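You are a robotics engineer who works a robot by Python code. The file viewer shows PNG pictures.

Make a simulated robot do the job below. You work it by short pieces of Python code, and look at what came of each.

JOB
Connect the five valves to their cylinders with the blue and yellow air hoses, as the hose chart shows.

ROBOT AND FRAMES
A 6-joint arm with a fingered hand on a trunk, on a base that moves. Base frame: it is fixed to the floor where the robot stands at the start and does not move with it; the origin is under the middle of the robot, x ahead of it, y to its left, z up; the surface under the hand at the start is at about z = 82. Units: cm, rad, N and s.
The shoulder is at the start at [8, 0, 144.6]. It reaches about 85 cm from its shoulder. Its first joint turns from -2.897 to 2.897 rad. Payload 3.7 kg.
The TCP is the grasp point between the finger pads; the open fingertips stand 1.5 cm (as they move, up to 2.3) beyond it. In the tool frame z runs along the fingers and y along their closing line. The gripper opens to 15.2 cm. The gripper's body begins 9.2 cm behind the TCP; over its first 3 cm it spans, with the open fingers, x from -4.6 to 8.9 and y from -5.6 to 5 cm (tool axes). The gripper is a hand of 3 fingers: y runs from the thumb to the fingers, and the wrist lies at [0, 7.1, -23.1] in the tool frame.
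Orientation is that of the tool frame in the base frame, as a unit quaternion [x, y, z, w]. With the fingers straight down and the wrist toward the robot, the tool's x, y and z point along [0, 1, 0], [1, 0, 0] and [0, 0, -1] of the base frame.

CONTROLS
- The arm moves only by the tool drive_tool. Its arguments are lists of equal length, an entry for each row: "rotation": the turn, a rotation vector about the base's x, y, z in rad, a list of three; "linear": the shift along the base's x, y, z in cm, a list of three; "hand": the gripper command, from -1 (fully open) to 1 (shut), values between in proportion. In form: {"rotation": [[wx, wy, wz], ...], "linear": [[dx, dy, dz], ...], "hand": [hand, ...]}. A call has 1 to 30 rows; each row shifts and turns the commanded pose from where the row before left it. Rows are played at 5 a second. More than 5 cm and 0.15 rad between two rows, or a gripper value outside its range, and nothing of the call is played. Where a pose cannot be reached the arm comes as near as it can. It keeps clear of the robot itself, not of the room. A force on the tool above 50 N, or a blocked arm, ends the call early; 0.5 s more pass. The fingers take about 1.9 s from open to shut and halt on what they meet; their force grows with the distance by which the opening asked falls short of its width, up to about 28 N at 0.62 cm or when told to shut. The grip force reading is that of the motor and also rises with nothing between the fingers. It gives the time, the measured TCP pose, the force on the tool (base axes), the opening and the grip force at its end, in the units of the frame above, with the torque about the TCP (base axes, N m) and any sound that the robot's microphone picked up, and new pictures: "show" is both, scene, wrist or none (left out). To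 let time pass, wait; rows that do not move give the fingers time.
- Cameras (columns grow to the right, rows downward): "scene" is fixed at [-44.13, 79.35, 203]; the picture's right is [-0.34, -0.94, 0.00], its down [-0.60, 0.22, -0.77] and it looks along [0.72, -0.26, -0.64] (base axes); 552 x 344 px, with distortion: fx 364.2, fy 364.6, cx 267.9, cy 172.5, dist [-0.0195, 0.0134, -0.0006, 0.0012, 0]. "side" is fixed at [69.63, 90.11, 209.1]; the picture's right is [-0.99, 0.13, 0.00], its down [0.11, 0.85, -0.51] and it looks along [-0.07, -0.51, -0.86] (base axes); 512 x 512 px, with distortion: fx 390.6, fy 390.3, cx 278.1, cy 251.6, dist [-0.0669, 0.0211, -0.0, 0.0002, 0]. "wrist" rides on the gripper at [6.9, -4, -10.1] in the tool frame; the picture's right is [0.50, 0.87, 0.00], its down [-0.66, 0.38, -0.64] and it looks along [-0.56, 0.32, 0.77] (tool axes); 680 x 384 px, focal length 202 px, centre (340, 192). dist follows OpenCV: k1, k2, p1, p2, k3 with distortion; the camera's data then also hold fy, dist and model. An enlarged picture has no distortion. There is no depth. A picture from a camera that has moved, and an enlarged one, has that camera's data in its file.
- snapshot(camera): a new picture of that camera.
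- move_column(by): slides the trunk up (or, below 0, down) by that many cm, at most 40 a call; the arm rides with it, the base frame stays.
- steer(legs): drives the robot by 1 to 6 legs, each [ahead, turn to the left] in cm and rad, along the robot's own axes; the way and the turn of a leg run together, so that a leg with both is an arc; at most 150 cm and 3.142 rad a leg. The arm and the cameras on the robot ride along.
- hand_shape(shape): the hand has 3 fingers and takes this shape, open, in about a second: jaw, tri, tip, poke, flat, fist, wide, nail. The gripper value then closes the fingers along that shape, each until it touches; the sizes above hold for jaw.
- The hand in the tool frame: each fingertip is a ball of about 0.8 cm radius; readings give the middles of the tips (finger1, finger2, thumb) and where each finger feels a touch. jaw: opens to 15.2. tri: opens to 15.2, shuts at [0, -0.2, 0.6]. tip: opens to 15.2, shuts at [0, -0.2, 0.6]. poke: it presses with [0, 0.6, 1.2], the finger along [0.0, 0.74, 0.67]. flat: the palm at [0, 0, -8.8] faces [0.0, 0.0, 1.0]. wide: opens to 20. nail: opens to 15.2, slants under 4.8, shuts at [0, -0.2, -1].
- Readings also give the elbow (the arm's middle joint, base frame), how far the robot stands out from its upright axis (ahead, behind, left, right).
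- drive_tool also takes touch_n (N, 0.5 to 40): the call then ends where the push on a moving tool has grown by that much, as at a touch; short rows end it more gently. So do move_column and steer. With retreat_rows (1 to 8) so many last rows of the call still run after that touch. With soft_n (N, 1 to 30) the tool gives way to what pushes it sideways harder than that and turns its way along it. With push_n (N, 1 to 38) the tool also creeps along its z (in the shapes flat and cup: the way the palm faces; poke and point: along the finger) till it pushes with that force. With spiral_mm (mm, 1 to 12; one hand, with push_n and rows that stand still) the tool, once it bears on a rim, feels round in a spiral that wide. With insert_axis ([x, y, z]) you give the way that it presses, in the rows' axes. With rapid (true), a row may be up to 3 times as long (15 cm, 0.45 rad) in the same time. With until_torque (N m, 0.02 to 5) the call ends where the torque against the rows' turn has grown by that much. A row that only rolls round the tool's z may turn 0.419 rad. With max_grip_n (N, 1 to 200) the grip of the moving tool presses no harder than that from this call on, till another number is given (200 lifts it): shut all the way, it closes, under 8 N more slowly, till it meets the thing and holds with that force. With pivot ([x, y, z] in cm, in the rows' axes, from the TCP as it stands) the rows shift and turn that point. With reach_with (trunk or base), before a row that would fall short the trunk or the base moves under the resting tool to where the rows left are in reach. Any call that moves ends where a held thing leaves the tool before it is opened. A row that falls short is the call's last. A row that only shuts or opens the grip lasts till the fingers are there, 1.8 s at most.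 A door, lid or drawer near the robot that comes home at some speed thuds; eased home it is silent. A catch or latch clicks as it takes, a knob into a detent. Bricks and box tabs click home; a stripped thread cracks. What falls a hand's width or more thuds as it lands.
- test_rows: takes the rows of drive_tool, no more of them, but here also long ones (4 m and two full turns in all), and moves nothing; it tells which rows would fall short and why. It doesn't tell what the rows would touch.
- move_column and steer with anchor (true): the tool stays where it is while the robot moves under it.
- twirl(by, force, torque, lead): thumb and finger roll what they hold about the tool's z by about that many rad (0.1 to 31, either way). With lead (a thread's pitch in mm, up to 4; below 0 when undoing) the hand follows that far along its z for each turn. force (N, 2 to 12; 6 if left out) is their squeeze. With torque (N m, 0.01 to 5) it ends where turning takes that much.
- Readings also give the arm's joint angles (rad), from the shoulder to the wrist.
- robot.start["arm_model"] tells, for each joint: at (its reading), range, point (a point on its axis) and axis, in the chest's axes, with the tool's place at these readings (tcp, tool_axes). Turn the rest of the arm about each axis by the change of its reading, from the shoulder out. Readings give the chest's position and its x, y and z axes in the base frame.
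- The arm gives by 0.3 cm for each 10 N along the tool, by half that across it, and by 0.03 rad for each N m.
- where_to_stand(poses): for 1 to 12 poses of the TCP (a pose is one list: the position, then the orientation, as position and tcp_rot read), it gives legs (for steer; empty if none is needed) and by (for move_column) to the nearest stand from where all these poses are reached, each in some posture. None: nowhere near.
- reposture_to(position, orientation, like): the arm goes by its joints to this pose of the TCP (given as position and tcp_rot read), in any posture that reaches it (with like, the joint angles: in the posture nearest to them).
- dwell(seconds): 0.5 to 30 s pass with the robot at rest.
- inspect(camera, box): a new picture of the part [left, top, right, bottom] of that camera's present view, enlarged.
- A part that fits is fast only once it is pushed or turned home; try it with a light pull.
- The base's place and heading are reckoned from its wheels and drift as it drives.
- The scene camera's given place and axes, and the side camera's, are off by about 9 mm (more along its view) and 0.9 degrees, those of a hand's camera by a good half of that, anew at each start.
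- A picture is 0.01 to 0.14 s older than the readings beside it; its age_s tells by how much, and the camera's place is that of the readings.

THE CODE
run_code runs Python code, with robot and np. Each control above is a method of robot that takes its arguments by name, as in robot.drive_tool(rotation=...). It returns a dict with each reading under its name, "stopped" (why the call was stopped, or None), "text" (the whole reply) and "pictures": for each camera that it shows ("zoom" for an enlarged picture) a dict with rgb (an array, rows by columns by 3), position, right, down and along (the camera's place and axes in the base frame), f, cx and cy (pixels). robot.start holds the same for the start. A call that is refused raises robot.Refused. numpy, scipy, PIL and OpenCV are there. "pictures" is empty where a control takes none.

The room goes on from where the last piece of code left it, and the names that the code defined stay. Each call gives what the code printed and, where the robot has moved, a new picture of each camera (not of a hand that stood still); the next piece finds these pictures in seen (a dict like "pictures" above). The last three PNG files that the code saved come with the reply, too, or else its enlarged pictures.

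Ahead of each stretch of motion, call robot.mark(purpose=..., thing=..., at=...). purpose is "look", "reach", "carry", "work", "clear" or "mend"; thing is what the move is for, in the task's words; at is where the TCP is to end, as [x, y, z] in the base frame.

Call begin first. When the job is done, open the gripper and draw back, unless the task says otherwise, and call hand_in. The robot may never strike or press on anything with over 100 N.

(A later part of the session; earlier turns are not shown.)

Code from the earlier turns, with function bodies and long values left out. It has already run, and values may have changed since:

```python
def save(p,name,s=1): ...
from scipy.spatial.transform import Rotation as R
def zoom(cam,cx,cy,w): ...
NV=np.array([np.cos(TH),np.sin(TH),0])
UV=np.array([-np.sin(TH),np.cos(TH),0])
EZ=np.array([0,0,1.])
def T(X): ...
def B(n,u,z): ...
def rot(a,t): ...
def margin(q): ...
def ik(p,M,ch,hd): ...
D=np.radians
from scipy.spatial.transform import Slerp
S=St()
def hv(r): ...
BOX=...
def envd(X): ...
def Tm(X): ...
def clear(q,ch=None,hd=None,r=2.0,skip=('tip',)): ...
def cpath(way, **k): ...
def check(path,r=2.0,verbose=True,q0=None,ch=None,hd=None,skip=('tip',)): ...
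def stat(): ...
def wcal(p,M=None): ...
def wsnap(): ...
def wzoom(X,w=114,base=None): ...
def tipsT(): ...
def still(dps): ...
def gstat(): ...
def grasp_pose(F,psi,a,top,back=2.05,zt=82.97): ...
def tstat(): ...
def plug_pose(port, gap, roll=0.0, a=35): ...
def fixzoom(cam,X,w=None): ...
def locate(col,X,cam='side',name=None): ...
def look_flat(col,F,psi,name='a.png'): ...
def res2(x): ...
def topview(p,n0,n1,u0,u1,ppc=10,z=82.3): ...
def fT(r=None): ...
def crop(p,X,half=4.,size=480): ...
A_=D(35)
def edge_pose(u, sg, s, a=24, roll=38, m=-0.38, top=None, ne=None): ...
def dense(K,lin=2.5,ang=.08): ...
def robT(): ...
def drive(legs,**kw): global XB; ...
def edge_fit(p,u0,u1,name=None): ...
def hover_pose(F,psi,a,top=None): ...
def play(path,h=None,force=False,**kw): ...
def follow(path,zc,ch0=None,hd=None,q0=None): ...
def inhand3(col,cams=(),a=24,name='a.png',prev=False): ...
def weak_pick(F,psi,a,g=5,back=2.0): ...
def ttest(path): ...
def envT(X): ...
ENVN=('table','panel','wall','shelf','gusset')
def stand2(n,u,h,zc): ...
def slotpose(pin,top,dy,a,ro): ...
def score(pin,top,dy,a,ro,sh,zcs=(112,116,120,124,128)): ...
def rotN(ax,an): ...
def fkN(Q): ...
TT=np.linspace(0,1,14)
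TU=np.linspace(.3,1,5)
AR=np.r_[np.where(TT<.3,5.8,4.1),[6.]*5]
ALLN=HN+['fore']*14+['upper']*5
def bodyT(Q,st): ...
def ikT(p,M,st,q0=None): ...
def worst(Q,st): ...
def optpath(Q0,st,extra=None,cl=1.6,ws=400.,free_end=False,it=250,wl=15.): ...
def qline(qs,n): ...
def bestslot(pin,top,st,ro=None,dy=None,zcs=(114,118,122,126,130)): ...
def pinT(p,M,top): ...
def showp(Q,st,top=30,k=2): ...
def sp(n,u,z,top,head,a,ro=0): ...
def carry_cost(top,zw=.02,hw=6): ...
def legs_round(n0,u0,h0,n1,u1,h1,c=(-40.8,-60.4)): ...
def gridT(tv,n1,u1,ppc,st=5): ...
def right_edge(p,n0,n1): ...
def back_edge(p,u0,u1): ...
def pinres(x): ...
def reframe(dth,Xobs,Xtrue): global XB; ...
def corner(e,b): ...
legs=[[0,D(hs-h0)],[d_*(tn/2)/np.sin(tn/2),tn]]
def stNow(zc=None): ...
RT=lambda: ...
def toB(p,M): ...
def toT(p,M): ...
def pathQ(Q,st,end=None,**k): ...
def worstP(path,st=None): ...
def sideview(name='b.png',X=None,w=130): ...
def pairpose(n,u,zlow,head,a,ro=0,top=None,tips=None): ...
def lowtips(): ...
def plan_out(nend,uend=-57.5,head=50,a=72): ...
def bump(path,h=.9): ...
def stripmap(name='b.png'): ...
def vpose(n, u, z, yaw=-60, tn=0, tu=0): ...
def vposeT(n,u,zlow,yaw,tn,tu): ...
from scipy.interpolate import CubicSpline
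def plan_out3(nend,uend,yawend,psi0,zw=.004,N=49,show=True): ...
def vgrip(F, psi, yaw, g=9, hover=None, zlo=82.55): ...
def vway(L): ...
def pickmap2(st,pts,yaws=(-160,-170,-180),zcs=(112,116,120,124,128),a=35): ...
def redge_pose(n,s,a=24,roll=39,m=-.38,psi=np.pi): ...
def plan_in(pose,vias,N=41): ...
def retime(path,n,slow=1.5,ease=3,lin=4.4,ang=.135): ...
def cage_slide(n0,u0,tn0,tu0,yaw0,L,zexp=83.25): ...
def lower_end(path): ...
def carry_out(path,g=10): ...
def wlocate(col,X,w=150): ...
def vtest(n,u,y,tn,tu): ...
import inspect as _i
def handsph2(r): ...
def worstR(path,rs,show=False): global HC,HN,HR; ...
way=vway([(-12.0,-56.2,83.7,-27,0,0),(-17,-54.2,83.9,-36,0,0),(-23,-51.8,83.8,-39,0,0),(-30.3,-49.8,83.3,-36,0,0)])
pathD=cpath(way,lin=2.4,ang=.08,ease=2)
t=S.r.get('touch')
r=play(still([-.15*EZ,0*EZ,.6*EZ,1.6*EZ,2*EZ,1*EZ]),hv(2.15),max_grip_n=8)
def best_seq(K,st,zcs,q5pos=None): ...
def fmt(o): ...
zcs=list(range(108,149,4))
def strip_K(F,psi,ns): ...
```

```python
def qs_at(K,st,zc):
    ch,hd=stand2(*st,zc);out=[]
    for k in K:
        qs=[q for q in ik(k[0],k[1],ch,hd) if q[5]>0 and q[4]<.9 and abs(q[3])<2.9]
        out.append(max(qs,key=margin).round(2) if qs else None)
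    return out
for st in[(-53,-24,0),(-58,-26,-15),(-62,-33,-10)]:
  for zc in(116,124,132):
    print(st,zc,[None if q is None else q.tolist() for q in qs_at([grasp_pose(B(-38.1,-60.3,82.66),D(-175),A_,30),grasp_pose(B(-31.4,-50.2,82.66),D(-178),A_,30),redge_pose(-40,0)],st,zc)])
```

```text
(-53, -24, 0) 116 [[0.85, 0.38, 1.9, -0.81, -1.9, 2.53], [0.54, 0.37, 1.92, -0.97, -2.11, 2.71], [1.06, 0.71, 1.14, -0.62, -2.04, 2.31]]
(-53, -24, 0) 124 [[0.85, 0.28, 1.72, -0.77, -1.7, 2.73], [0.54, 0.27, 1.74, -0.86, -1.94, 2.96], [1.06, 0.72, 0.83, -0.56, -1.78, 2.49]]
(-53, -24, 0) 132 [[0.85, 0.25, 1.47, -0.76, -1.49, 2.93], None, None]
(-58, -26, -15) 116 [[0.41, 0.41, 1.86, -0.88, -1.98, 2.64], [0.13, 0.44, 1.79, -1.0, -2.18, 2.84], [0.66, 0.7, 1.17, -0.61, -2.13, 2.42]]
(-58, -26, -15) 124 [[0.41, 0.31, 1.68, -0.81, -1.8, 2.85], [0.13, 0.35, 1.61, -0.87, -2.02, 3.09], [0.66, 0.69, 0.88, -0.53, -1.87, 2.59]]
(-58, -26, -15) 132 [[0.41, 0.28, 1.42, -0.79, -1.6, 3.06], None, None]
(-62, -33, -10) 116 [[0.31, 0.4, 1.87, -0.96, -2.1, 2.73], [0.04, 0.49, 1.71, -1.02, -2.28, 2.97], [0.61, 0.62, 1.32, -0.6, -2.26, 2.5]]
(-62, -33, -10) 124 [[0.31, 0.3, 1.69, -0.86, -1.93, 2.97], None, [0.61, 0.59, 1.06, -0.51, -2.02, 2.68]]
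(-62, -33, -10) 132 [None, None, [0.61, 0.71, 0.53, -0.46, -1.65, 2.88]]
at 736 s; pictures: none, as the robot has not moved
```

```python
zcs=list(range(112,149,2))
def strip_K(F,psi,ns,a=35): return [grasp_pose(F,psi,D(a),30),redge_pose(ns,1.9),redge_pose(ns,0)]
for st in[(-53,-21,0),(-51,-21,0),(-51,-18,0),(-53,-21,-10),(-53,-18,-15),(-51,-18,-12),(-55,-19,-20),(-49,-18,0)]:
    s='%s '%(st,)
    for nm,F_,ps in(('yA',B(-38.1,-60.3,82.66),-175),('bB',B(-40,-55.5,82.66),-170),('yC',B(-31.4,-50.2,82.66),-172)):
        s+=nm+' '+fmt(best_seq(strip_K(F_,D(ps),-40),st,zcs))+' '
    s+='| R47 '+fmt(best_seq([edge_pose(-47,-1,1.9),edge_pose(-47,-1,0)],st,zcs))+' R53 '+fmt(best_seq([edge_pose(-53,-1,1.9),edge_pose(-53,-1,0)],st,zcs))
    print(s);s='      '
    for k in['4I','4O','5I','5O','CLAMP_IN','CLAMP_OUT','INDEX_IN','INDEX_OUT']:
        s+=k+' '+fmt(best_seq([plug_pose(k,3,0,24),plug_pose(k,-1.25,0,24)],st,zcs))+' '
    print(s)
```

```text
(-53, -21, 0) yA 120-122(0.21) bB 122-122(0.16) yC 120-122(0.10) | R47 142-146(0.11) R53 122-146(0.32)
      4I 122-148(0.69) 4O 124-148(0.43) 5I 122-148(0.50) 5O 124-148(0.19) CLAMP_IN 136-148(0.27) CLAMP_OUT 122-148(0.64) INDEX_IN 132-148(0.40) INDEX_OUT 136-142(0.14) 
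(-51, -21, 0) yA 120-124(0.26) bB 122-124(0.21) yC 122-124(0.15) | R47 144-146(0.07) R53 124-146(0.28)
      4I 122-148(0.60) 4O 124-148(0.33) 5I 142-148(0.36) 5O 124-148(0.06) CLAMP_IN 138-148(0.20) CLAMP_OUT 124-148(0.60) INDEX_IN 134-148(0.35) INDEX_OUT -- 
(-51, -18, 0) yA 118-118(0.18) bB -- yC -- | R47 136-146(0.22) R53 124-144(0.36)
      4I 122-148(0.46) 4O 124-148(0.17) 5I 144-148(0.29) 5O -- CLAMP_IN 140-142(0.08) CLAMP_OUT 128-148(0.53) INDEX_IN 136-148(0.29) INDEX_OUT 136-142(0.13) 
(-53, -21, -10) yA 120-126(0.23) bB 122-126(0.18) yC 122-126(0.12) | R47 144-146(0.11) R53 122-146(0.32)
      4I 122-148(0.72) 4O 124-148(0.57) 5I 122-148(0.59) 5O 122-148(0.30) CLAMP_IN 136-148(0.40) CLAMP_OUT 122-148(0.68) INDEX_IN 130-148(0.44) INDEX_OUT 136-140(0.14) 
(-53, -18, -15) yA 118-120(0.18) bB -- yC 120-120(0.07) | R47 138-146(0.20) R53 122-146(0.36)
      4I 122-148(0.69) 4O 124-148(0.50) 5I 122-148(0.55) 5O 124-148(0.26) CLAMP_IN 138-148(0.33) CLAMP_OUT 122-148(0.62) INDEX_IN 132-148(0.39) INDEX_OUT 136-144(0.15) 
(-51, -18, -12) yA 120-122(0.19) bB 122-122(0.18) yC 120-122(0.13) | R47 142-146(0.18) R53 124-146(0.32)
      4I 122-148(0.61) 4O 124-148(0.37) 5I 142-148(0.38) 5O 124-148(0.09) CLAMP_IN 140-148(0.22) CLAMP_OUT 124-148(0.57) INDEX_IN 134-148(0.33) INDEX_OUT 136-138(0.07) 
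(-55, -19, -20) yA 118-122(0.14) bB 122-122(0.14) yC 122-122(0.09) | R47 140-148(0.18) R53 122-146(0.40)
      4I 122-148(0.77) 4O 124-148(0.70) 5I 122-148(0.66) 5O 122-148(0.48) CLAMP_IN 134-148(0.47) CLAMP_OUT 120-148(0.71) INDEX_IN 130-148(0.47) INDEX_OUT 134-148(0.26) 
(-49, -18, 0) yA 120-120(0.22) bB -- yC -- | R47 140-146(0.17) R53 124-144(0.32)
      4I 142-148(0.35) 4O 148-148(0.07) 5I 148-148(0.15) 5O -- CLAMP_IN -- CLAMP_OUT 132-148(0.50) INDEX_IN 140-148(0.23) INDEX_OUT 138-138(0.08)
at 736 s; pictures: none, as the robot has not moved
```

```python
k=toB(*vpose(-31,-51,101,-45,0,8));path=cpath([k],lin=3.2,ang=.1,ease=2);print(worstR(path,2.15))
robot.mark(purpose='clear',thing='right strip',at=k[0].tolist());play(path);stat()
n0,u0,h0=robT();print(n0,u0,h0)
v=np.array([-40.8-n0,-60.4-u0]);al=v@[np.cos(D(h0)),np.sin(D(h0))];print('along',al,'side',v@[-np.sin(D(h0)),np.cos(D(h0))])
turn=D(-90-h0);Rr=40.
robot.mark(purpose='reach',thing='hoses on the right strip, from the front of the table',at=B(-36,-60,88).tolist())
r=drive([[al,0],[Rr*turn,turn]]);print(r['text'][-300:])
```

```text
((5.69, 5, 'upper/column'), 'margin 0.06 elbow 1.91', 6)
T [-31.09 -51.16 101.62] err [-0.06 -0.1   0.03] 0.003 F [ 0.12  0.07 -0.3 ] q [-1.79  0.56  2.19  0.13 -1.95  2.94] zc 127.93 tips r [2.18 2.26 2.2 ] z [0.62 0.66 0.52] grip 0.1 
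-16.211544522045937 -91.74093918273365 17.271948831987775
along -14.174313620452105 side 37.22815393000578
robot [-80.1 -58.1 -90.4]
6]
elbow: [40.87, -44.87, 100.96]
trunk travel left (down, up): [-64.0, 20.0]
robot x, y, heading: [20.06, -47.4, -1.286]
stands out: [26.8, 26.8, 50.8, 30.4]
chest position: [20.14, -47.38, 128.02]
chest axes: [[0.277, -0.9609, 0.0003], [0.9609, 0.277, -0.0001], [0.0, 0.0003, 1.0]]
cut short: leg 2
at 743 s; pictures: scene, wrist, side
```

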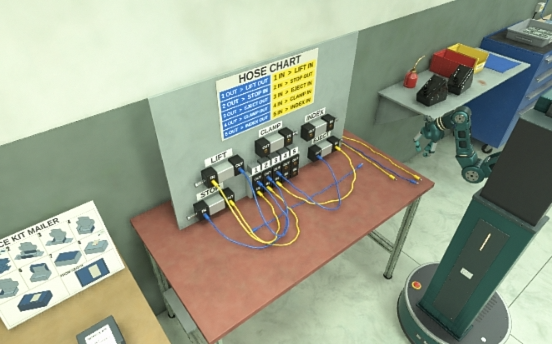

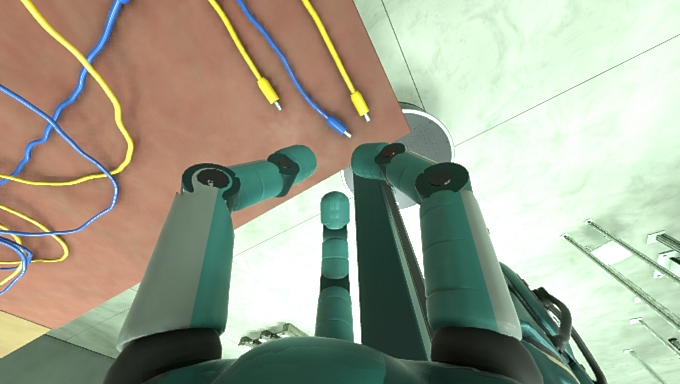

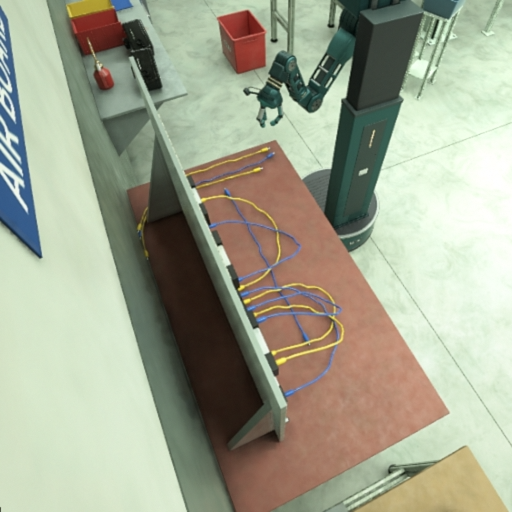

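```python
print(r['text'][:200],r['stopped'],r.get('heard'))
S.wp=wsnap();b=wcal(S.wp);e1=right_edge(b,-44,-22);e2=edge_fit(b,-63,-5,'a.png')
a=gridT(topview(b,-50,-15,-70,-10,14,z=82.),-15,-10,14);save(a,'b.png',1)
```

```text
time: 743.5
position: [60.88, -33.79, 101.6]
tcp_rot: [0.918, -0.39, 0.063, -0.027]
force: [-0.3, -0.5, 0.1]
torque: [-0.03, 0.03, 0.02]
grip_width: 2.65
finger_force: 0.1
shape: tip
fingertips: [[1.9 None None
right edge u -64.82 at n=0, slope -0.0046 110 -43.9 -27.6
edge n -43.98 at u -40.6 slope 0.010 pts 190 -62.9 -26.4
at 743 s; pictures: b.png
```

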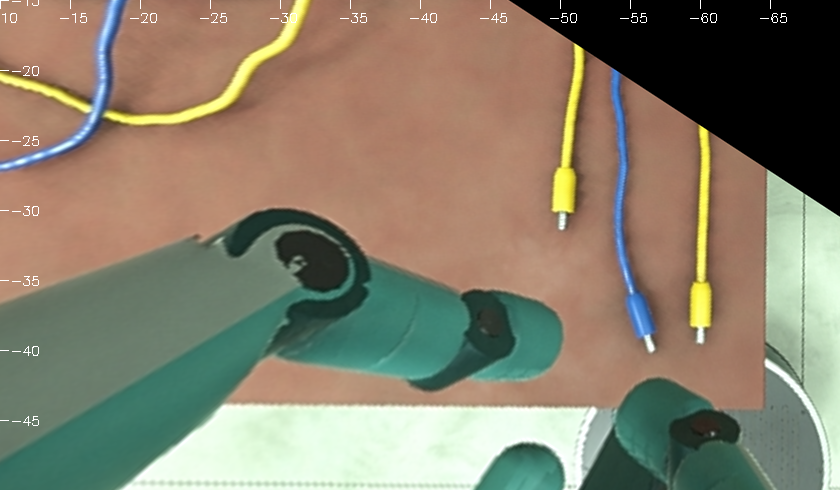

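```python
reframe(-.008,(-44.2,-64.62),(-44.97,-64.85))
n0,u0,h0=robT();tn,tu,th=-53,-23,-12
A2=np.array([[np.cos(D(h0)),np.cos(D(th))],[np.sin(D(h0)),np.sin(D(th))]]);l1,l2=np.linalg.solve(A2,[tn-n0,tu-u0]);print(l1,l2)
r=drive([[l1,0],[0,D(th-h0)],[l2,0]]);print(r['text'][-60:],r.get('heard'));stat()
```

```text
robot [-80.89 -58.65 -89.99]
-41.582755337057684 28.51848380613069
robot [-53.5 -23.7 -13.8]
, -0.001], [-0.0424, 0.9991, -0.0002], [0.001, 0.0002, 1.0]] None
T [-45.08  18.44 101.47] err [0. 0. 0.] 0.000 F [ 0.33 -0.3   0.4 ] q [-1.79  0.56  2.18  0.13 -1.94  2.94] zc 127.91 tips r [2.18 2.26 2.2 ] z [0.62 0.66 0.52] grip 0.1
at 751 s; pictures: scene, wrist, side
```

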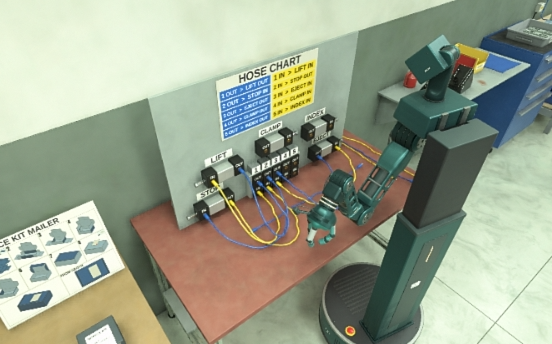

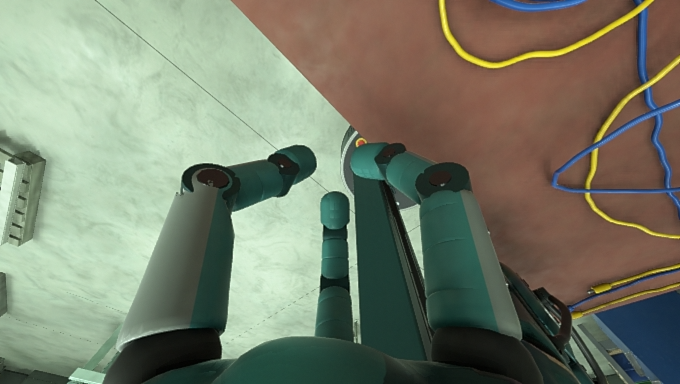

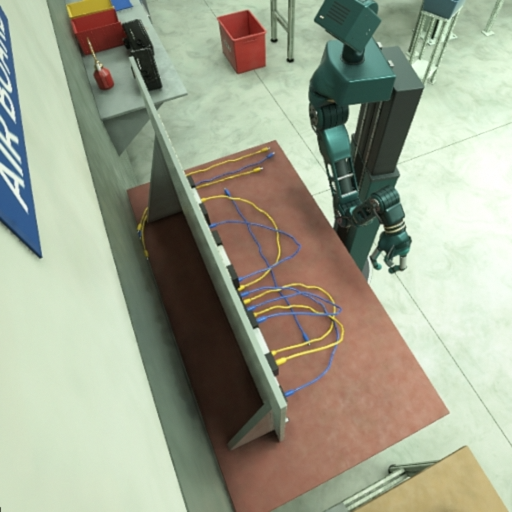

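```python
S.wp=wsnap();b=wcal(S.wp);e2=edge_fit(b,-15,32)
sideview('b.png',S.p,60)
FA,pA,im=locate('yellow',B(-37,-60.3,82.7),name='a.png')
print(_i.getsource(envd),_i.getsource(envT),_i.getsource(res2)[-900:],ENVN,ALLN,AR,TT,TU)
```

```text
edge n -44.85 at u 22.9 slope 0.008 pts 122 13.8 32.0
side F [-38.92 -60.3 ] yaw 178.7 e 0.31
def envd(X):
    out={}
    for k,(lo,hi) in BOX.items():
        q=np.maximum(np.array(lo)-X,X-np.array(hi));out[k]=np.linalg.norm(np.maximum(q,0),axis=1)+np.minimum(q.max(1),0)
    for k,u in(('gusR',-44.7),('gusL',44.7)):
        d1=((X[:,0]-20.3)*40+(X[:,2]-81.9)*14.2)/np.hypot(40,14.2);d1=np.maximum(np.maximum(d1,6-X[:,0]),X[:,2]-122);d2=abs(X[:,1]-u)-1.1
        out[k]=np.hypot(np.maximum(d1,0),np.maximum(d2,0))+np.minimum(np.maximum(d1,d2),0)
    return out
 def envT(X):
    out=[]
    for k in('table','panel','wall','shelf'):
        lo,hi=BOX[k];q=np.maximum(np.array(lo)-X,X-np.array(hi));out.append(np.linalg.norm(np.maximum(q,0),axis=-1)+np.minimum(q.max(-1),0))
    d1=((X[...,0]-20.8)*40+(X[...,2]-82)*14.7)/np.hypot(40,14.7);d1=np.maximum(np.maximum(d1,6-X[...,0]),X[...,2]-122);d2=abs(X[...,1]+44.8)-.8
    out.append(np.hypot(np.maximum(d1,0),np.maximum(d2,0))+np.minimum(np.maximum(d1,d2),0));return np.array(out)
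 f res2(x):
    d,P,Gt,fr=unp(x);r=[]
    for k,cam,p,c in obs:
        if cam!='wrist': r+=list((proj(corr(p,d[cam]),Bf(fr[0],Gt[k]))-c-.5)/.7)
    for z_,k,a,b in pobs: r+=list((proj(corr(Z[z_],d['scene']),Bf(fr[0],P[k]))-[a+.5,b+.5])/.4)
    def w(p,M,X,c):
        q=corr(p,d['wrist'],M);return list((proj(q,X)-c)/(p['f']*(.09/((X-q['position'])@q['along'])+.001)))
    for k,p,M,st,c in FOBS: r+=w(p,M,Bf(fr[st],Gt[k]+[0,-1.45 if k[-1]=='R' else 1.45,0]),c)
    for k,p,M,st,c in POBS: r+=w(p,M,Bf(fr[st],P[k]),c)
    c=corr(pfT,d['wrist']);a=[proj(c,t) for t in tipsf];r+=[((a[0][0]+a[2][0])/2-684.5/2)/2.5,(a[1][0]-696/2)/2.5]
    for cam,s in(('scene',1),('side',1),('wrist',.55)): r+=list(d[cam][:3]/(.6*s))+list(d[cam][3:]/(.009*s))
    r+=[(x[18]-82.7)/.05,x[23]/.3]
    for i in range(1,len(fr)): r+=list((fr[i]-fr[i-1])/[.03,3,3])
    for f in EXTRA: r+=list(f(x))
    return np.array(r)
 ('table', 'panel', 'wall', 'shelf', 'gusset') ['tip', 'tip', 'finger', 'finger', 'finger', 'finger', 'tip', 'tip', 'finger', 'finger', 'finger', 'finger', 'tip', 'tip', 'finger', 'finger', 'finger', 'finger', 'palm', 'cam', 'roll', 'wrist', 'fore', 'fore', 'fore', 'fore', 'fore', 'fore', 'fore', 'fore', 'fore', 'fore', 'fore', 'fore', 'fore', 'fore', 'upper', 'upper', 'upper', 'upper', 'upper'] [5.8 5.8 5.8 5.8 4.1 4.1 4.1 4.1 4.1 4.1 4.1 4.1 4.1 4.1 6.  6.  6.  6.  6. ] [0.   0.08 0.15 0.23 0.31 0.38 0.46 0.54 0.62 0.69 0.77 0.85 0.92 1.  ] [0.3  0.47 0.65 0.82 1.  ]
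at 751 s; pictures: b.png, a.png
```

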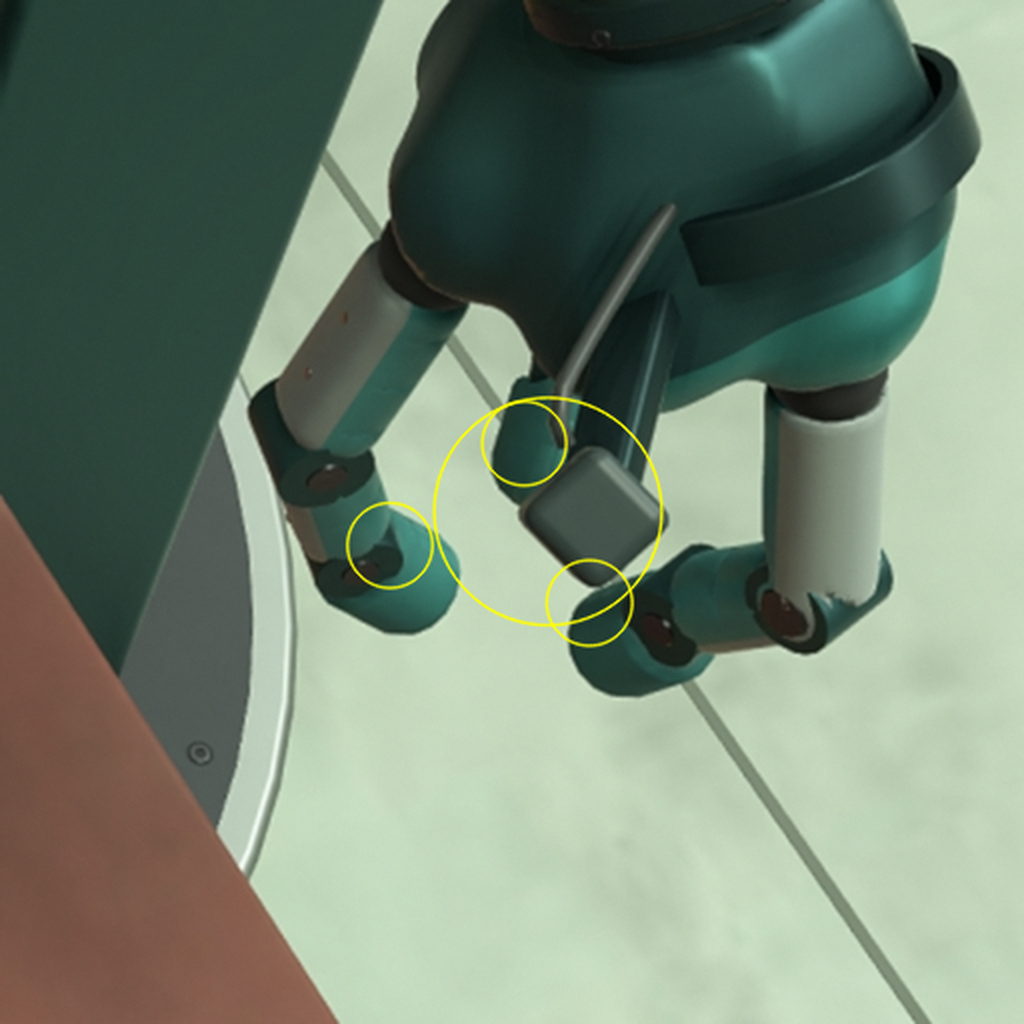

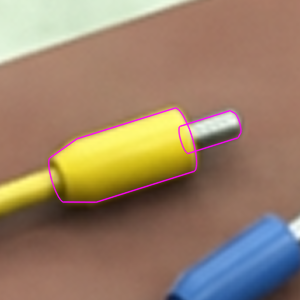

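```python
reframe(-.006,(-44.85,22.9),(-44.97,23.5))
FA,pA,im=locate('yellow',B(-37,-60.3,82.7))
envT0=envT;ENVN0=ENVN
KEEP={'blocks':([0,-48,82],[4.6,48,111]),'loopR':([-27,-41,70],[0,0,86.5]),'portR':([-12,-41,70],[0,0,90.5]),'loopL':([-32,-4,70],[0,40,91]),'lift':([-21,16,70],[0,37,105]),'valv':([-15,-1,70],[0,16,94])}
def envF(X):
    out=[]
    for lo,hi in [BOX[k] for k in('table','panel','wall','shelf')]+list(KEEP.values()):
        q=np.maximum(np.array(lo)-X,X-np.array(hi));out.append(np.linalg.norm(np.maximum(q,0),axis=-1)+np.minimum(q.max(-1),0))
    return np.array(out)
def setenv():
    global envT,ENVN
    envT=envF;ENVN=('table','panel','wall','shelf')+tuple(KEEP)
setenv();HC,HR,HN=handsph2(1.9)
for zc in(122,123,124,125,126,128):
    st=stNow(zc);s='%d '%zc
    for F_,ps in((FA,pA),(FA,D(-173)),(B(-40,-55.8,82.66),D(-168)),(B(-31.4,-50.2,82.66),D(-172))):
        K=[hover_pose(F_,ps,A_)]+strip_K(F_,ps,-41);Q=[ikT(*toT(*k),st) for k in K];s+=' | '+' '.join('%.2f'%margin(q) if q is not None else 'far' for q in Q)
    print(s,Q[-1].round(2))
```

```text
robot [-53.37 -23.13 -13.44]
side F [-38.93 -60.3 ] yaw 178.7 e 0.36
122  | 0.15 0.20 0.10 0.11 | 0.19 0.25 0.10 0.11 | 0.14 0.20 0.10 0.11 | -0.01 0.03 0.10 0.11 [ 0.82  0.66  1.02 -0.58 -1.9   2.42]
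123  | 0.18 0.22 0.13 0.14 | 0.22 0.27 0.13 0.14 | 0.16 0.23 0.13 0.14 | 0.01 0.05 0.13 0.14 [ 0.82  0.66  0.97 -0.57 -1.86  2.45]
124  | 0.20 0.19 0.17 0.18 | 0.24 0.29 0.17 0.18 | 0.19 0.26 0.17 0.18 | 0.03 0.08 0.17 0.18 [ 0.82  0.66  0.93 -0.57 -1.83  2.47]
125  | 0.22 0.17 0.21 0.22 | 0.27 0.27 0.21 0.22 | 0.22 0.29 0.21 0.22 | 0.05 0.06 0.21 0.22 [ 0.82  0.67  0.88 -0.56 -1.79  2.49]
126  | 0.20 0.14 0.24 0.26 | 0.29 0.25 0.24 0.26 | 0.24 0.28 0.24 0.26 | 0.07 0.03 0.24 0.26 [ 0.82  0.68  0.82 -0.56 -1.75  2.52]
128  | 0.15 0.09 0.33 0.35 | 0.25 0.20 0.33 0.35 | 0.29 0.23 0.33 0.35 | 0.04 -0.03 0.33 0.35 [ 0.82  0.71  0.69 -0.55 -1.66  2.58]
at 751 s; pictures: 1428_zoom.png
```

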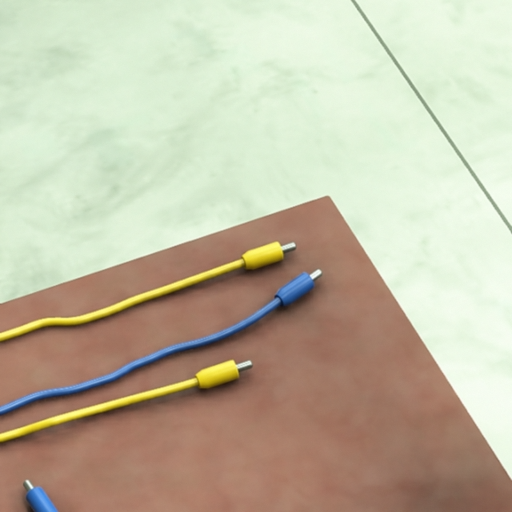

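```python
def plan_to(p,M,vias=(),N=31,cl=3.0,up=4.,lin=4.2,ang=.125,qend=None,ws=900.,extra=None,zmin=88,show=True):
    st=stNow();qe=ikT(*toT(p,M),st,qend);qu=ikT(*toT(p+up*EZ,M),st,qe)
    qv=[ikT(*toT(*v),st) if isinstance(v,tuple) else np.array(v) for v in vias]
    ex=lambda p_,M_,Q:np.maximum(min(zmin,T(p)[2]+up)-p_[:,2],0)**2*1.+(extra(p_,M_,Q) if extra else 0)
    Q=optpath(qline([S.q]+qv+[qu],N),st,extra=ex,ws=ws,it=600,wl=30,cl=cl);Q=np.vstack([Q,qline([qu,qe],3)[1:]]) if up else Q
    Qs=Q.copy()
    if up:
        for _ in range(2): Qs[-5:-1]=.25*Qs[-6:-2]+.5*Qs[-5:-1]+.25*Qs[-4:]
    s=np.r_[0,np.cumsum(np.linalg.norm(np.diff(Qs,axis=0),axis=1)+1e-4)];Qd=CubicSpline(s,Qs)(np.linspace(0,s[-1],60))
    P,Ms=pathQ(Qd,st,lin=lin,ang=ang,ease=3);t=(np.arange(1,len(P)+1)/len(P))**2;P=P+np.outer(t,p-P[-1]);Ms=R.from_rotvec(np.outer(t,R.from_matrix(M@Ms[-1].T).as_rotvec())).as_matrix()@Ms
    path=(P,Ms);print(worstP(path),worstP((P[2:-4],Ms[2:-4]),None) if False else '',ttest(path))
    if show: print(Tm(P)[::3].round(0).tolist())
    return path
psiA=D(-176);ph,Mh=hover_pose(FA,psiA,A_)
path=plan_to(ph,Mh,vias=[[-.9,.55,2.3,0,-1.8,2.6],[.2,.5,2.25,-.4,-1.8,2.6]])
q=S.q
for p,M in list(zip(*path))[::3]:
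    q=ikT(*toT(p,M),stNow(),q);print(T(p).round(0),q.round(2),worst(q,stNow())[::2])
```

```text
((2.81, 10, 'tip/loopL'), 'margin 0.08 elbow 1.67', 30)  every row is in reach
[[-44.0, 19.0, 101.0], [-37.0, 15.0, 99.0], [-28.0, 8.0, 97.0], [-22.0, -2.0, 96.0], [-18.0, -12.0, 95.0], [-17.0, -22.0, 95.0], [-18.0, -32.0, 94.0], [-22.0, -42.0, 93.0], [-28.0, -52.0, 91.0], [-36.0, -60.0, 90.0]]
[-44.  19. 101.] [-1.78  0.54  2.19  0.11 -1.93  2.92] (5.86, 'upper/column')
[-37.  15.  99.] [-1.7   0.41  2.29 -0.12 -1.87  2.85] (6.87, 'upper/column')
[-28.   8.  97.] [-1.58  0.29  2.36 -0.39 -1.86  2.81] (3.93, 'tip/loopL')
[-22.  -2.  96.] [-1.42  0.21  2.39 -0.62 -1.89  2.79] (2.97, 'tip/loopL')
[-18. -12.  95.] [-1.22  0.16  2.37 -0.79 -1.9   2.79] (4.94, 'finger/loopL')
[-17. -22.  95.] [-0.95  0.12  2.32 -0.9  -1.91  2.79] (3.96, 'tip/portR')
[-18. -32.  94.] [-0.63  0.11  2.23 -0.95 -1.9   2.78] (3.47, 'tip/portR')
[-22. -42.  93.] [-0.25  0.14  2.1  -0.96 -1.89  2.75] (3.08, 'finger/portR')
[-28. -52.  91.] [ 0.19  0.21  1.93 -0.9  -1.84  2.71] (5.45, 'finger/loopR')
[-36. -60.  90.] [ 0.57  0.3   1.76 -0.79 -1.76  2.71] (6.49, 'finger/table')
at 751 s; pictures: scene, wrist, side
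```

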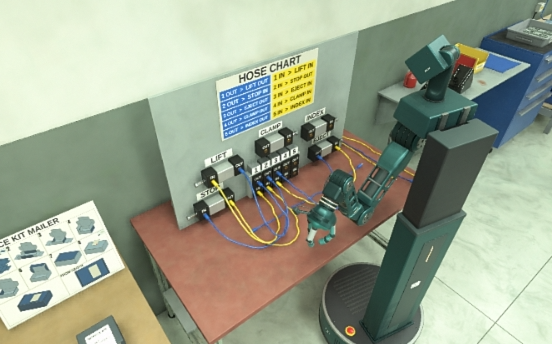

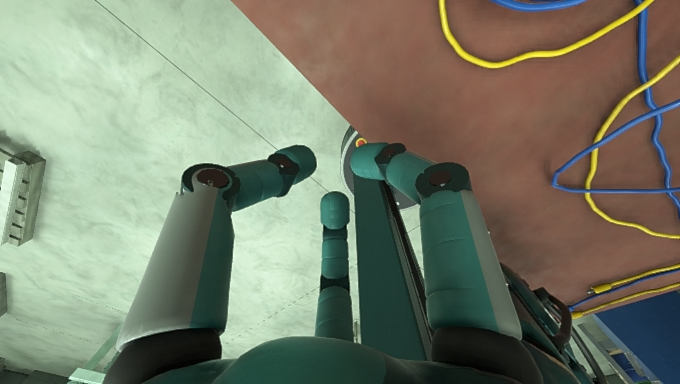

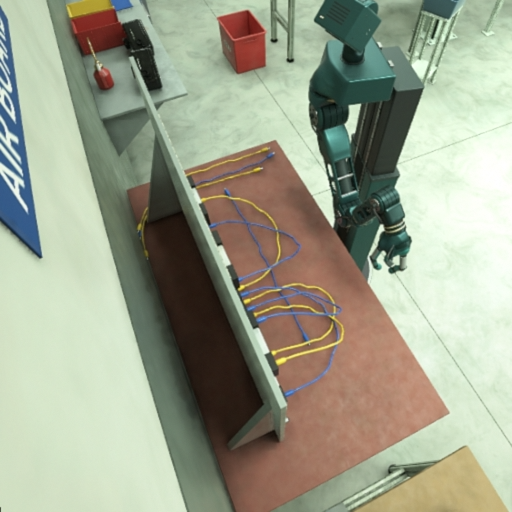

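```python
path=plan_to(ph,Mh,vias=[[-.9,.55,2.3,0,-1.8,2.6],[.2,.5,2.25,-.4,-1.8,2.6]],cl=6.5)
o=check(path,1.9);assert o[0]>.03 and o[2][0]>1
S.thing='outer yellow hose on the right strip';S.top=30
robot.mark(purpose='reach',thing=S.thing,at=ph.tolist());n=len(path[0]);play(path,[S.h]*8+[hv(1.62)]*(n-8));stat()
Fw,pw=look_flat('yellow',FA,pA)
b=wcal(S.wp);a=gridT(topview(b,-50,-25,-70,-45,28,z=82.),-25,-45,28);save(a,'b.png',1)
```

```text
((3.59, 33, 'finger/table'), 'margin 0.07 elbow 1.67', 34)  every row is in reach
[[-44.0, 19.0, 102.0], [-36.0, 20.0, 107.0], [-25.0, 17.0, 112.0], [-16.0, 10.0, 113.0], [-10.0, -0.0, 109.0], [-10.0, -11.0, 102.0], [-12.0, -22.0, 99.0], [-15.0, -32.0, 98.0], [-19.0, -42.0, 96.0], [-25.0, -50.0, 94.0], [-33.0, -59.0, 91.0], [-36.0, -61.0, 87.0]]
rows 34 joint margin 0.07 max step 0.13 clear (3.6, 'finger', 'table', 33) end q [ 0.6   0.29  1.67 -0.77 -1.68  2.78]
T [-36.55 -60.93  86.56] err [-0.34 -0.12 -0.1 ] 0.007 F [0.18 0.26 0.4 ] q [ 0.6   0.28  1.67 -0.77 -1.68  2.78] zc 127.9 tips r [1.59 1.75 1.62] z [0.57 0.63 0.63] grip 0.1 
flat [-39.36 -60.44] yaw 179.4 shift [-0.43 -0.15] inl 71 e 0.49
at 759 s; pictures: scene, wrist, side, a.png, b.png
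```

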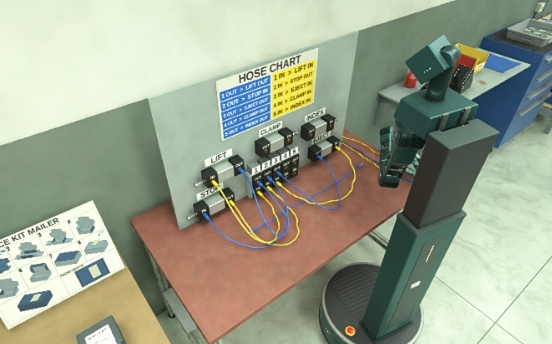

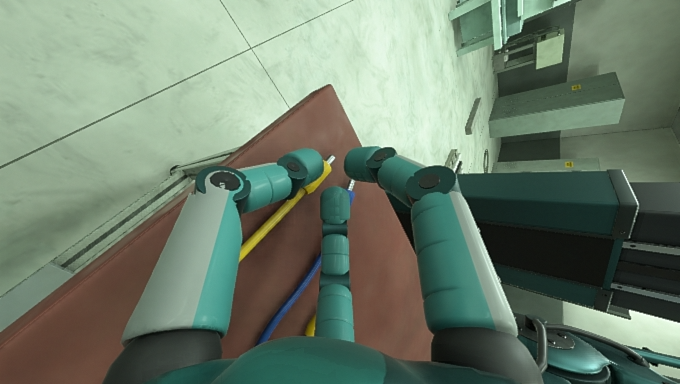

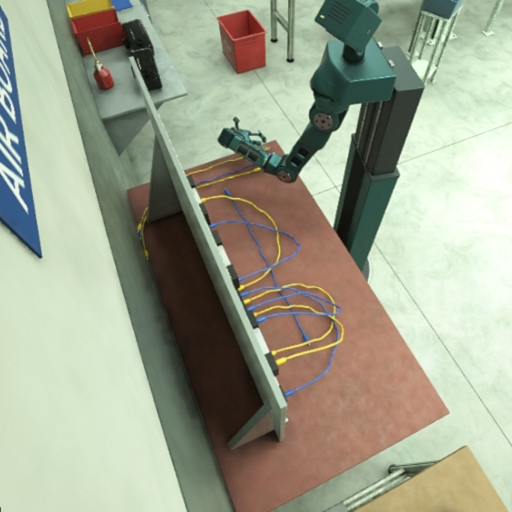

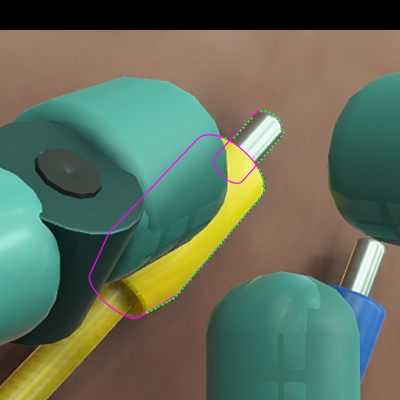

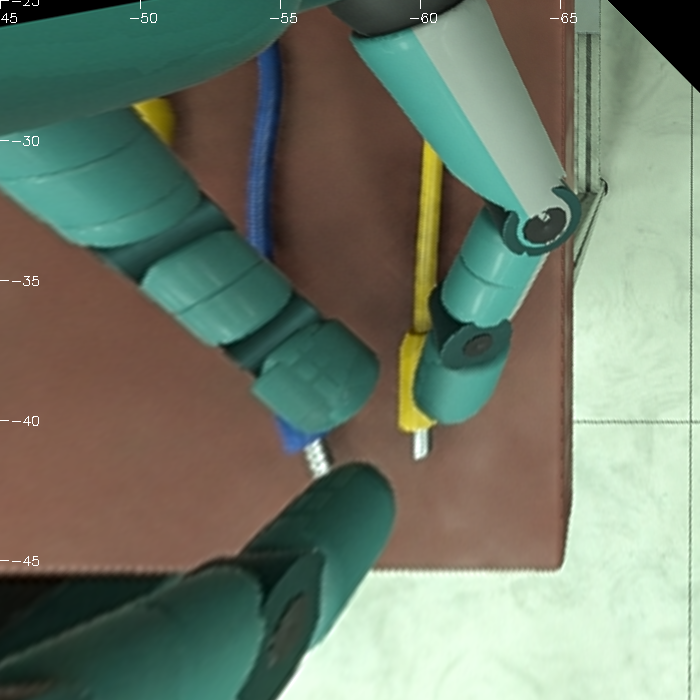

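```python
pz=wcal(wzoom(B(-41,-64.5,82),220));tv=topview(pz,-47,-35,-68,-61,60,z=81.96).astype(float)
g_=np.clip((tv-40)*2.2,0,255).astype(np.uint8);save(gridT(g_,-35,-61,60),'b.png',1)
for n1 in(-37,-39,-41,-43):
    i=int((-35-n1)*60);row=tv[i-20:i+20].mean(0)[:,0];js=np.arange(200,290,4);print(n1,[(round(-61-j/60,2),int(row[j])) for j in js])
print(T(pz['position']));e2=edge_fit(b,-64,-56)
```

```text
-37 [(np.float64(-64.33), 120), (np.float64(-64.4), 120), (np.float64(-64.47), 121), (np.float64(-64.53), 121), (np.float64(-64.6), 122), (np.float64(-64.67), 122), (np.float64(-64.73), 123), (np.float64(-64.8), 125), (np.float64(-64.87), 125), (np.float64(-64.93), 127), (np.float64(-65.0), 125), (np.float64(-65.07), 124), (np.float64(-65.13), 101), (np.float64(-65.2), 116), (np.float64(-65.27), 102), (np.float64(-65.33), 99), (np.float64(-65.4), 93), (np.float64(-65.47), 216), (np.float64(-65.53), 213), (np.float64(-65.6), 213), (np.float64(-65.67), 214), (np.float64(-65.73), 214), (np.float64(-65.8), 213)]
-39 [(np.float64(-64.33), 132), (np.float64(-64.4), 132), (np.float64(-64.47), 133), (np.float64(-64.53), 132), (np.float64(-64.6), 133), (np.float64(-64.67), 132), (np.float64(-64.73), 133), (np.float64(-64.8), 134), (np.float64(-64.87), 132), (np.float64(-64.93), 130), (np.float64(-65.0), 124), (np.float64(-65.07), 122), (np.float64(-65.13), 102), (np.float64(-65.2), 115), (np.float64(-65.27), 107), (np.float64(-65.33), 110), (np.float64(-65.4), 100), (np.float64(-65.47), 220), (np.float64(-65.53), 205), (np.float64(-65.6), 207), (np.float64(-65.67), 207), (np.float64(-65.73), 208), (np.float64(-65.8), 209)]
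-41 [(np.float64(-64.33), 129), (np.float64(-64.4), 128), (np.float64(-64.47), 128), (np.float64(-64.53), 129), (np.float64(-64.6), 128), (np.float64(-64.67), 128), (np.float64(-64.73), 129), (np.float64(-64.8), 131), (np.float64(-64.87), 129), (np.float64(-64.93), 126), (np.float64(-65.0), 120), (np.float64(-65.07), 116), (np.float64(-65.13), 97), (np.float64(-65.2), 104), (np.float64(-65.27), 106), (np.float64(-65.33), 96), (np.float64(-65.4), 90), (np.float64(-65.47), 219), (np.float64(-65.53), 203), (np.float64(-65.6), 203), (np.float64(-65.67), 203), (np.float64(-65.73), 202), (np.float64(-65.8), 204)]
-43 [(np.float64(-64.33), 131), (np.float64(-64.4), 131), (np.float64(-64.47), 131), (np.float64(-64.53), 131), (np.float64(-64.6), 131), (np.float64(-64.67), 131), (np.float64(-64.73), 131), (np.float64(-64.8), 133), (np.float64(-64.87), 132), (np.float64(-64.93), 127), (np.float64(-65.0), 119), (np.float64(-65.07), 111), (np.float64(-65.13), 95), (np.float64(-65.2), 93), (np.float64(-65.27), 90), (np.float64(-65.33), 94), (np.float64(-65.4), 130), (np.float64(-65.47), 216), (np.float64(-65.53), 209), (np.float64(-65.6), 209), (np.float64(-65.67), 208), (np.float64(-65.73), 208), (np.float64(-65.8), 209)]
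[-30.23 -67.2   95.62]
edge n -45.39 at u -61.3 slope 0.001 pts 36 -64.0 -58.7
at 759 s; pictures: b.png
```

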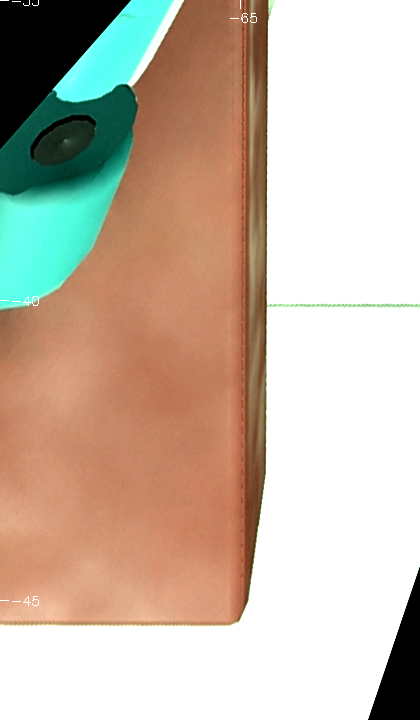

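```python
reframe(0,(-45.39,-65.1),(-44.97,-64.95));UE=-64.95
def to_redge(ns,h=1.2,roll=39,vias=None):
    pe_,Me=redge_pose(ns,1.9,roll=roll,m=-.15)
    robot.mark(purpose='carry',thing=S.thing,at=pe_.tolist())
    dist=np.linalg.norm((pe_-S.cp)[:2]);way=[(S.cp+min(1.2,.2*dist)*EZ,S.cM)];sl=Slerp([0,1],R.from_matrix([S.cM,Me]))
    if vias is None:
        for t,tr in(((.4,.25),(.8,.7)) if dist>8 else ((.45,.35),)):
            mid=S.cp*(1-t)+pe_*t;mid[2]=S.cp[2]+h;way.append((mid,sl(tr).as_matrix()))
    else: way+=vias
    path=cpath(way+[(pe_,Me)],lin=1.6,ang=.065);o=check(path,1.4);assert o and o[0]>.02 and o[1]<.33
    play(path,max_grip_n=6);gstat();t=S.r.get('touch');return bool(t) and sum(v is not None for v in t)>=2
def rseat(ns,roll=39):
    off=S.cp-S.p;ss=[1.4,1.08,.9,.84,.8,.7,.52,.35,.18,.05,.05];ms=[-.15]*6+[-.2,-.25,-.3,-.33,-.33];H=[S.h]*3+[hv(1.68)]*8
    K=[redge_pose(ns,s,roll=roll,m=m) for s,m in zip(ss,ms)];robot.mark(purpose='work',thing=S.thing,at=K[-1][0].tolist())
    r=play((np.array([k[0]+off for k in K]),np.array([k[1] for k in K])),H,touch_n=11);up=rot(-NV,-D(roll))@EZ
    print('sunk, stopped',bool(r['stopped']),'s %.2f'%((S.p-K[-1][0])@up+.05),'side %.2f'%((S.p-K[-1][0])@np.cross(-NV,up)));tstat();S.up=up
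    S.wp=wsnap();save(wcal(zoom('wrist',334,172,114)),'c.png');return not r['stopped']
print([ikT(*toT(*k),stNow()).round(2) for k in(grasp_pose(Fw,D(-177),A_,30),redge_pose(-40,1.9),redge_pose(-40,0))])
ok=weak_pick(Fw,D(-177),A_) and to_redge(-40)
if ok: ok=rseat(-40)
print(ok);X_=B(-40,-64.5,82.5);save(crop(fixzoom('side',X_,60),X_,4,460),'b.png')
```

```text
robot [-52.95 -22.98 -13.44]
[array([ 0.61,  0.25,  1.63, -0.77, -1.63,  2.85]), array([ 0.82,  0.78,  0.6 , -0.55, -1.65,  2.58]), array([ 0.81,  0.74,  0.62, -0.55, -1.64,  2.6 ])]
pinch: tips z [82.83 82.87] F [0.27 0.23 0.6 ] w 1.52 g 3.1 tips r [1.02 1.49 1.48] z [0.35 0.63 0.63] touch [None, [-1.13, 0.2, 0.69], [-0.32, -0.99, 0.63]] 
rows 14 joint margin 0.16 max step 0.14 clear (1.4, 'finger', 'table', 4) end q [ 0.82  0.77  0.63 -0.55 -1.67  2.57]
F [0.22 0.04 0.2 ] w 1.43 g 5.8 tips r [0.64 1.53 1.48] z [0.26 0.59 0.63] touch [None, [-0.97, 0.13, 0.67], [-0.44, -0.96, 0.65]] 
sunk, stopped False s 0.27 side 0.04
F [ 1.37 -2.47  4.5 ] w 1.74 g 0.0 tips r [1.1  1.75 1.59] z [0.32 0.58 0.61] touch [[0.41, 0.4, 0.74], [-0.91, 0.33, 0.55], None] 
 tips [[-40.16, -66.17, 83.61], [-39.57, -63.72, 83.09], [-39.64, -66.01, 81.36]] touch [[-40.32, -65.58, 83.24], [-39.66, -64.49, 82.83]]
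True
at 768 s; pictures: scene, wrist, side, c.png, b.png
```

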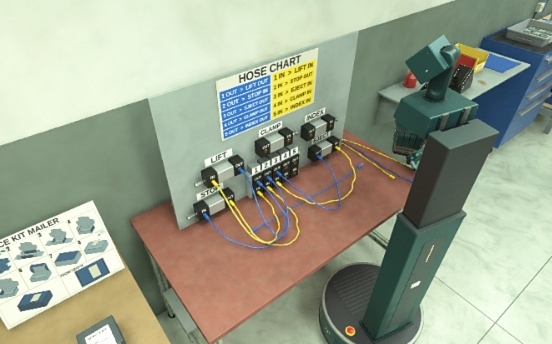

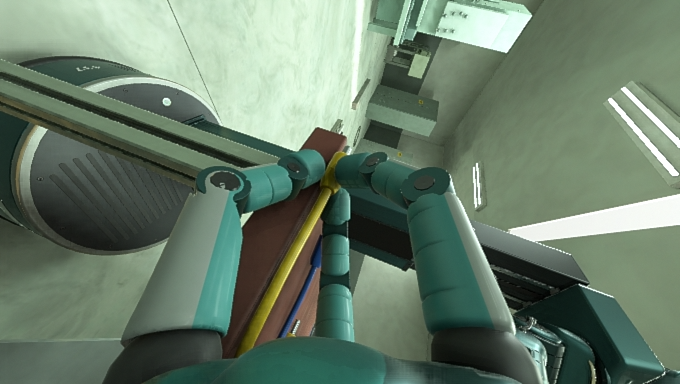

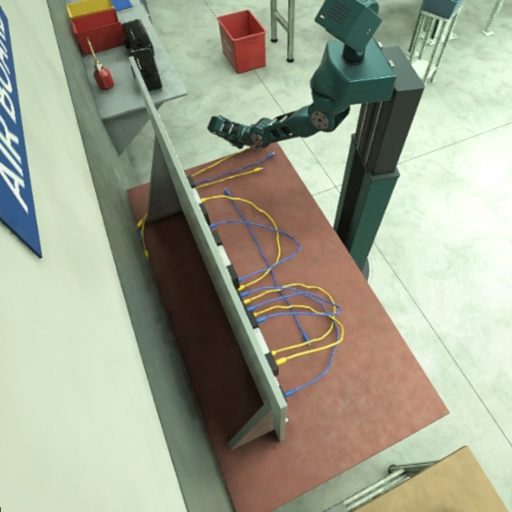

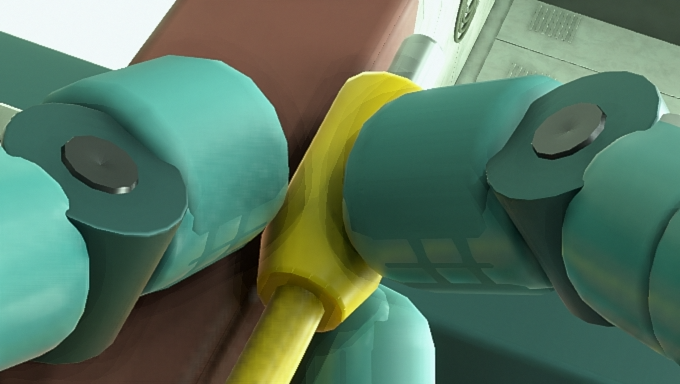

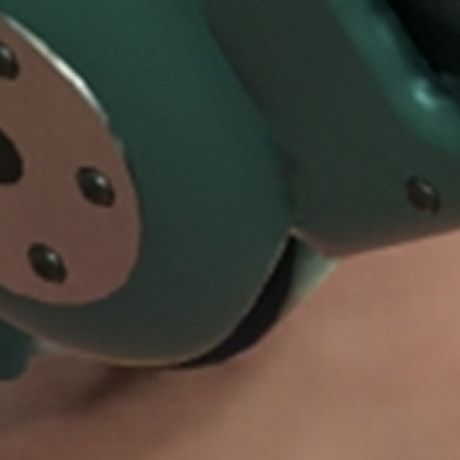

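```python
play(still([.05*S.up-.04*UV]*2+[0*EZ]*2),hv(1.0),max_grip_n=16);tstat()
inhand3('yellow',cams=());print(S.Ft,S.dt);save(wcal(zoom('wrist',334,172,114)),'c.png')
```

```text
F [-0.49 -0.27  0.6 ] w 1.13 g 11.0 tips r [1.32 1.43 0.93] z [0.48 0.6  0.5 ] touch [[0.61, 0.52, 0.74], [-0.73, 0.5, 0.64], [0.01, -0.46, 0.61]] 
 tips [[-40.39, -66.4, 83.51], [-39.66, -64.25, 82.81], [-39.67, -66.01, 81.73]] touch [[-40.4, -65.92, 83.13], [-39.83, -64.77, 82.74], [-39.87, -65.8, 82.11]]
in hand: moved [-0.02  0.02  0.06] turned 0.2 beta 22.9 inl [43] | yaw -178.5 pitch -3.3 tip [-43.7  -65.56  82.46] offs []
 lower tips behind F 2.77 top 2.09 dist [1.26, 1.21, 1.11] side 3.2
[0.81 0.55 2.9 ] [0.36 0.14 0.92]
at 770 s; pictures: scene, wrist, side, a.png, c.png
```

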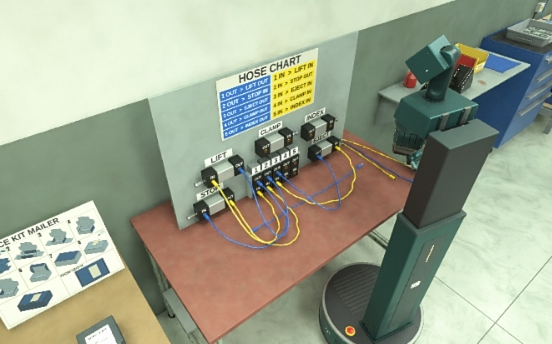

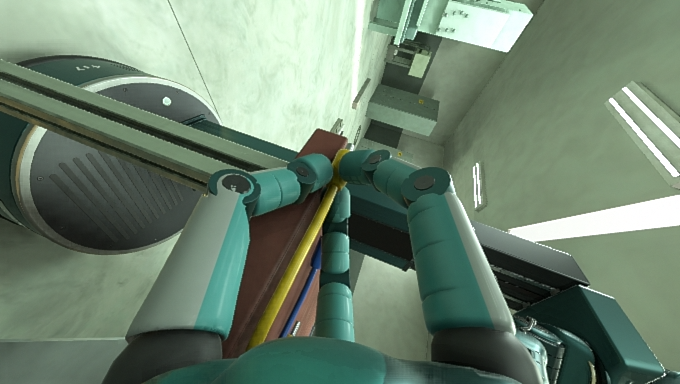

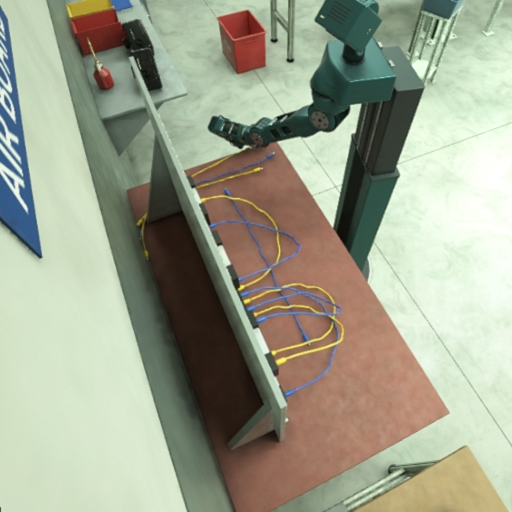

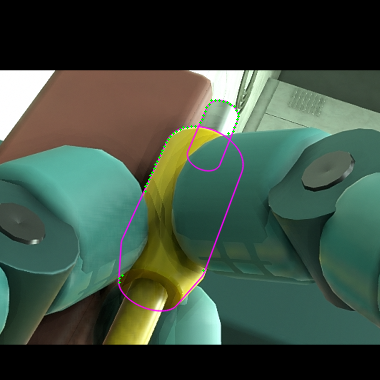

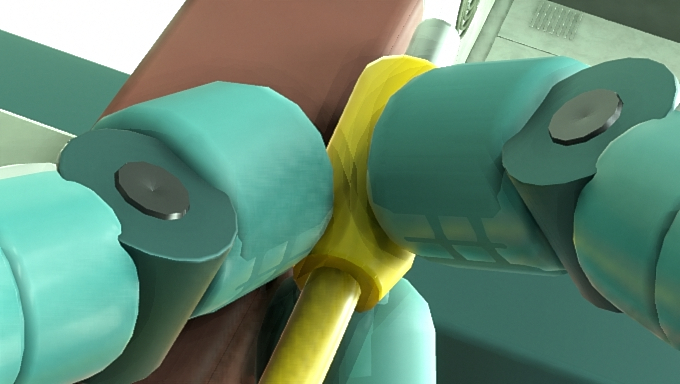

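```python
robot.mark(purpose='work',thing=S.thing,at=(S.cp-.65*NV).tolist())
play(still([0*EZ,0*EZ,-.33*NV+.03*UV,-.33*NV+.03*UV,0*EZ]),hv(1.68));tstat()
play(still([-.03*UV]*2+[0*EZ]*2),hv(1.0),max_grip_n=16);tstat()
inhand3('yellow',cams=());print(S.Ft,S.dt);save(wcal(zoom('wrist',334,172,114)),'c.png')
```

```text
F [ 0.12 -1.39  1.1 ] w 1.47 g 0.1 tips r [1.57 1.63 1.31] z [0.59 0.58 0.49] touch None 
 tips [[-41.38, -66.21, 83.68], [-40.38, -63.77, 82.85], [-40.4, -65.94, 81.43]] touch None
F [-1.28 -1.19  1.1 ] w 1.13 g 11.7 tips r [1.25 1.32 1.06] z [0.6  0.62 0.51] touch [[0.61, 0.43, 0.8], [-0.7, 0.36, 0.63], [-0.01, -0.64, 0.53]] 
 tips [[-41.23, -66.27, 83.45], [-40.49, -64.3, 82.85], [-40.4, -65.95, 81.62]] touch [[-41.21, -65.88, 83.06], [-40.57, -64.8, 82.66], [-40.52, -65.82, 82.0]]
in hand: moved [-0.08  0.05  0.2 ] turned 0.3 beta 22.7 inl [42] | yaw -178.3 pitch -3.8 tip [-44.46 -65.55  82.15] offs []
 lower tips behind F 2.78 top 2.03 dist [1.36, 1.21, 0.95] side 3.8
[0.75 0.24 2.99] [0.36 0.13 0.92]
at 773 s; pictures: scene, wrist, side, a.png, c.png
```

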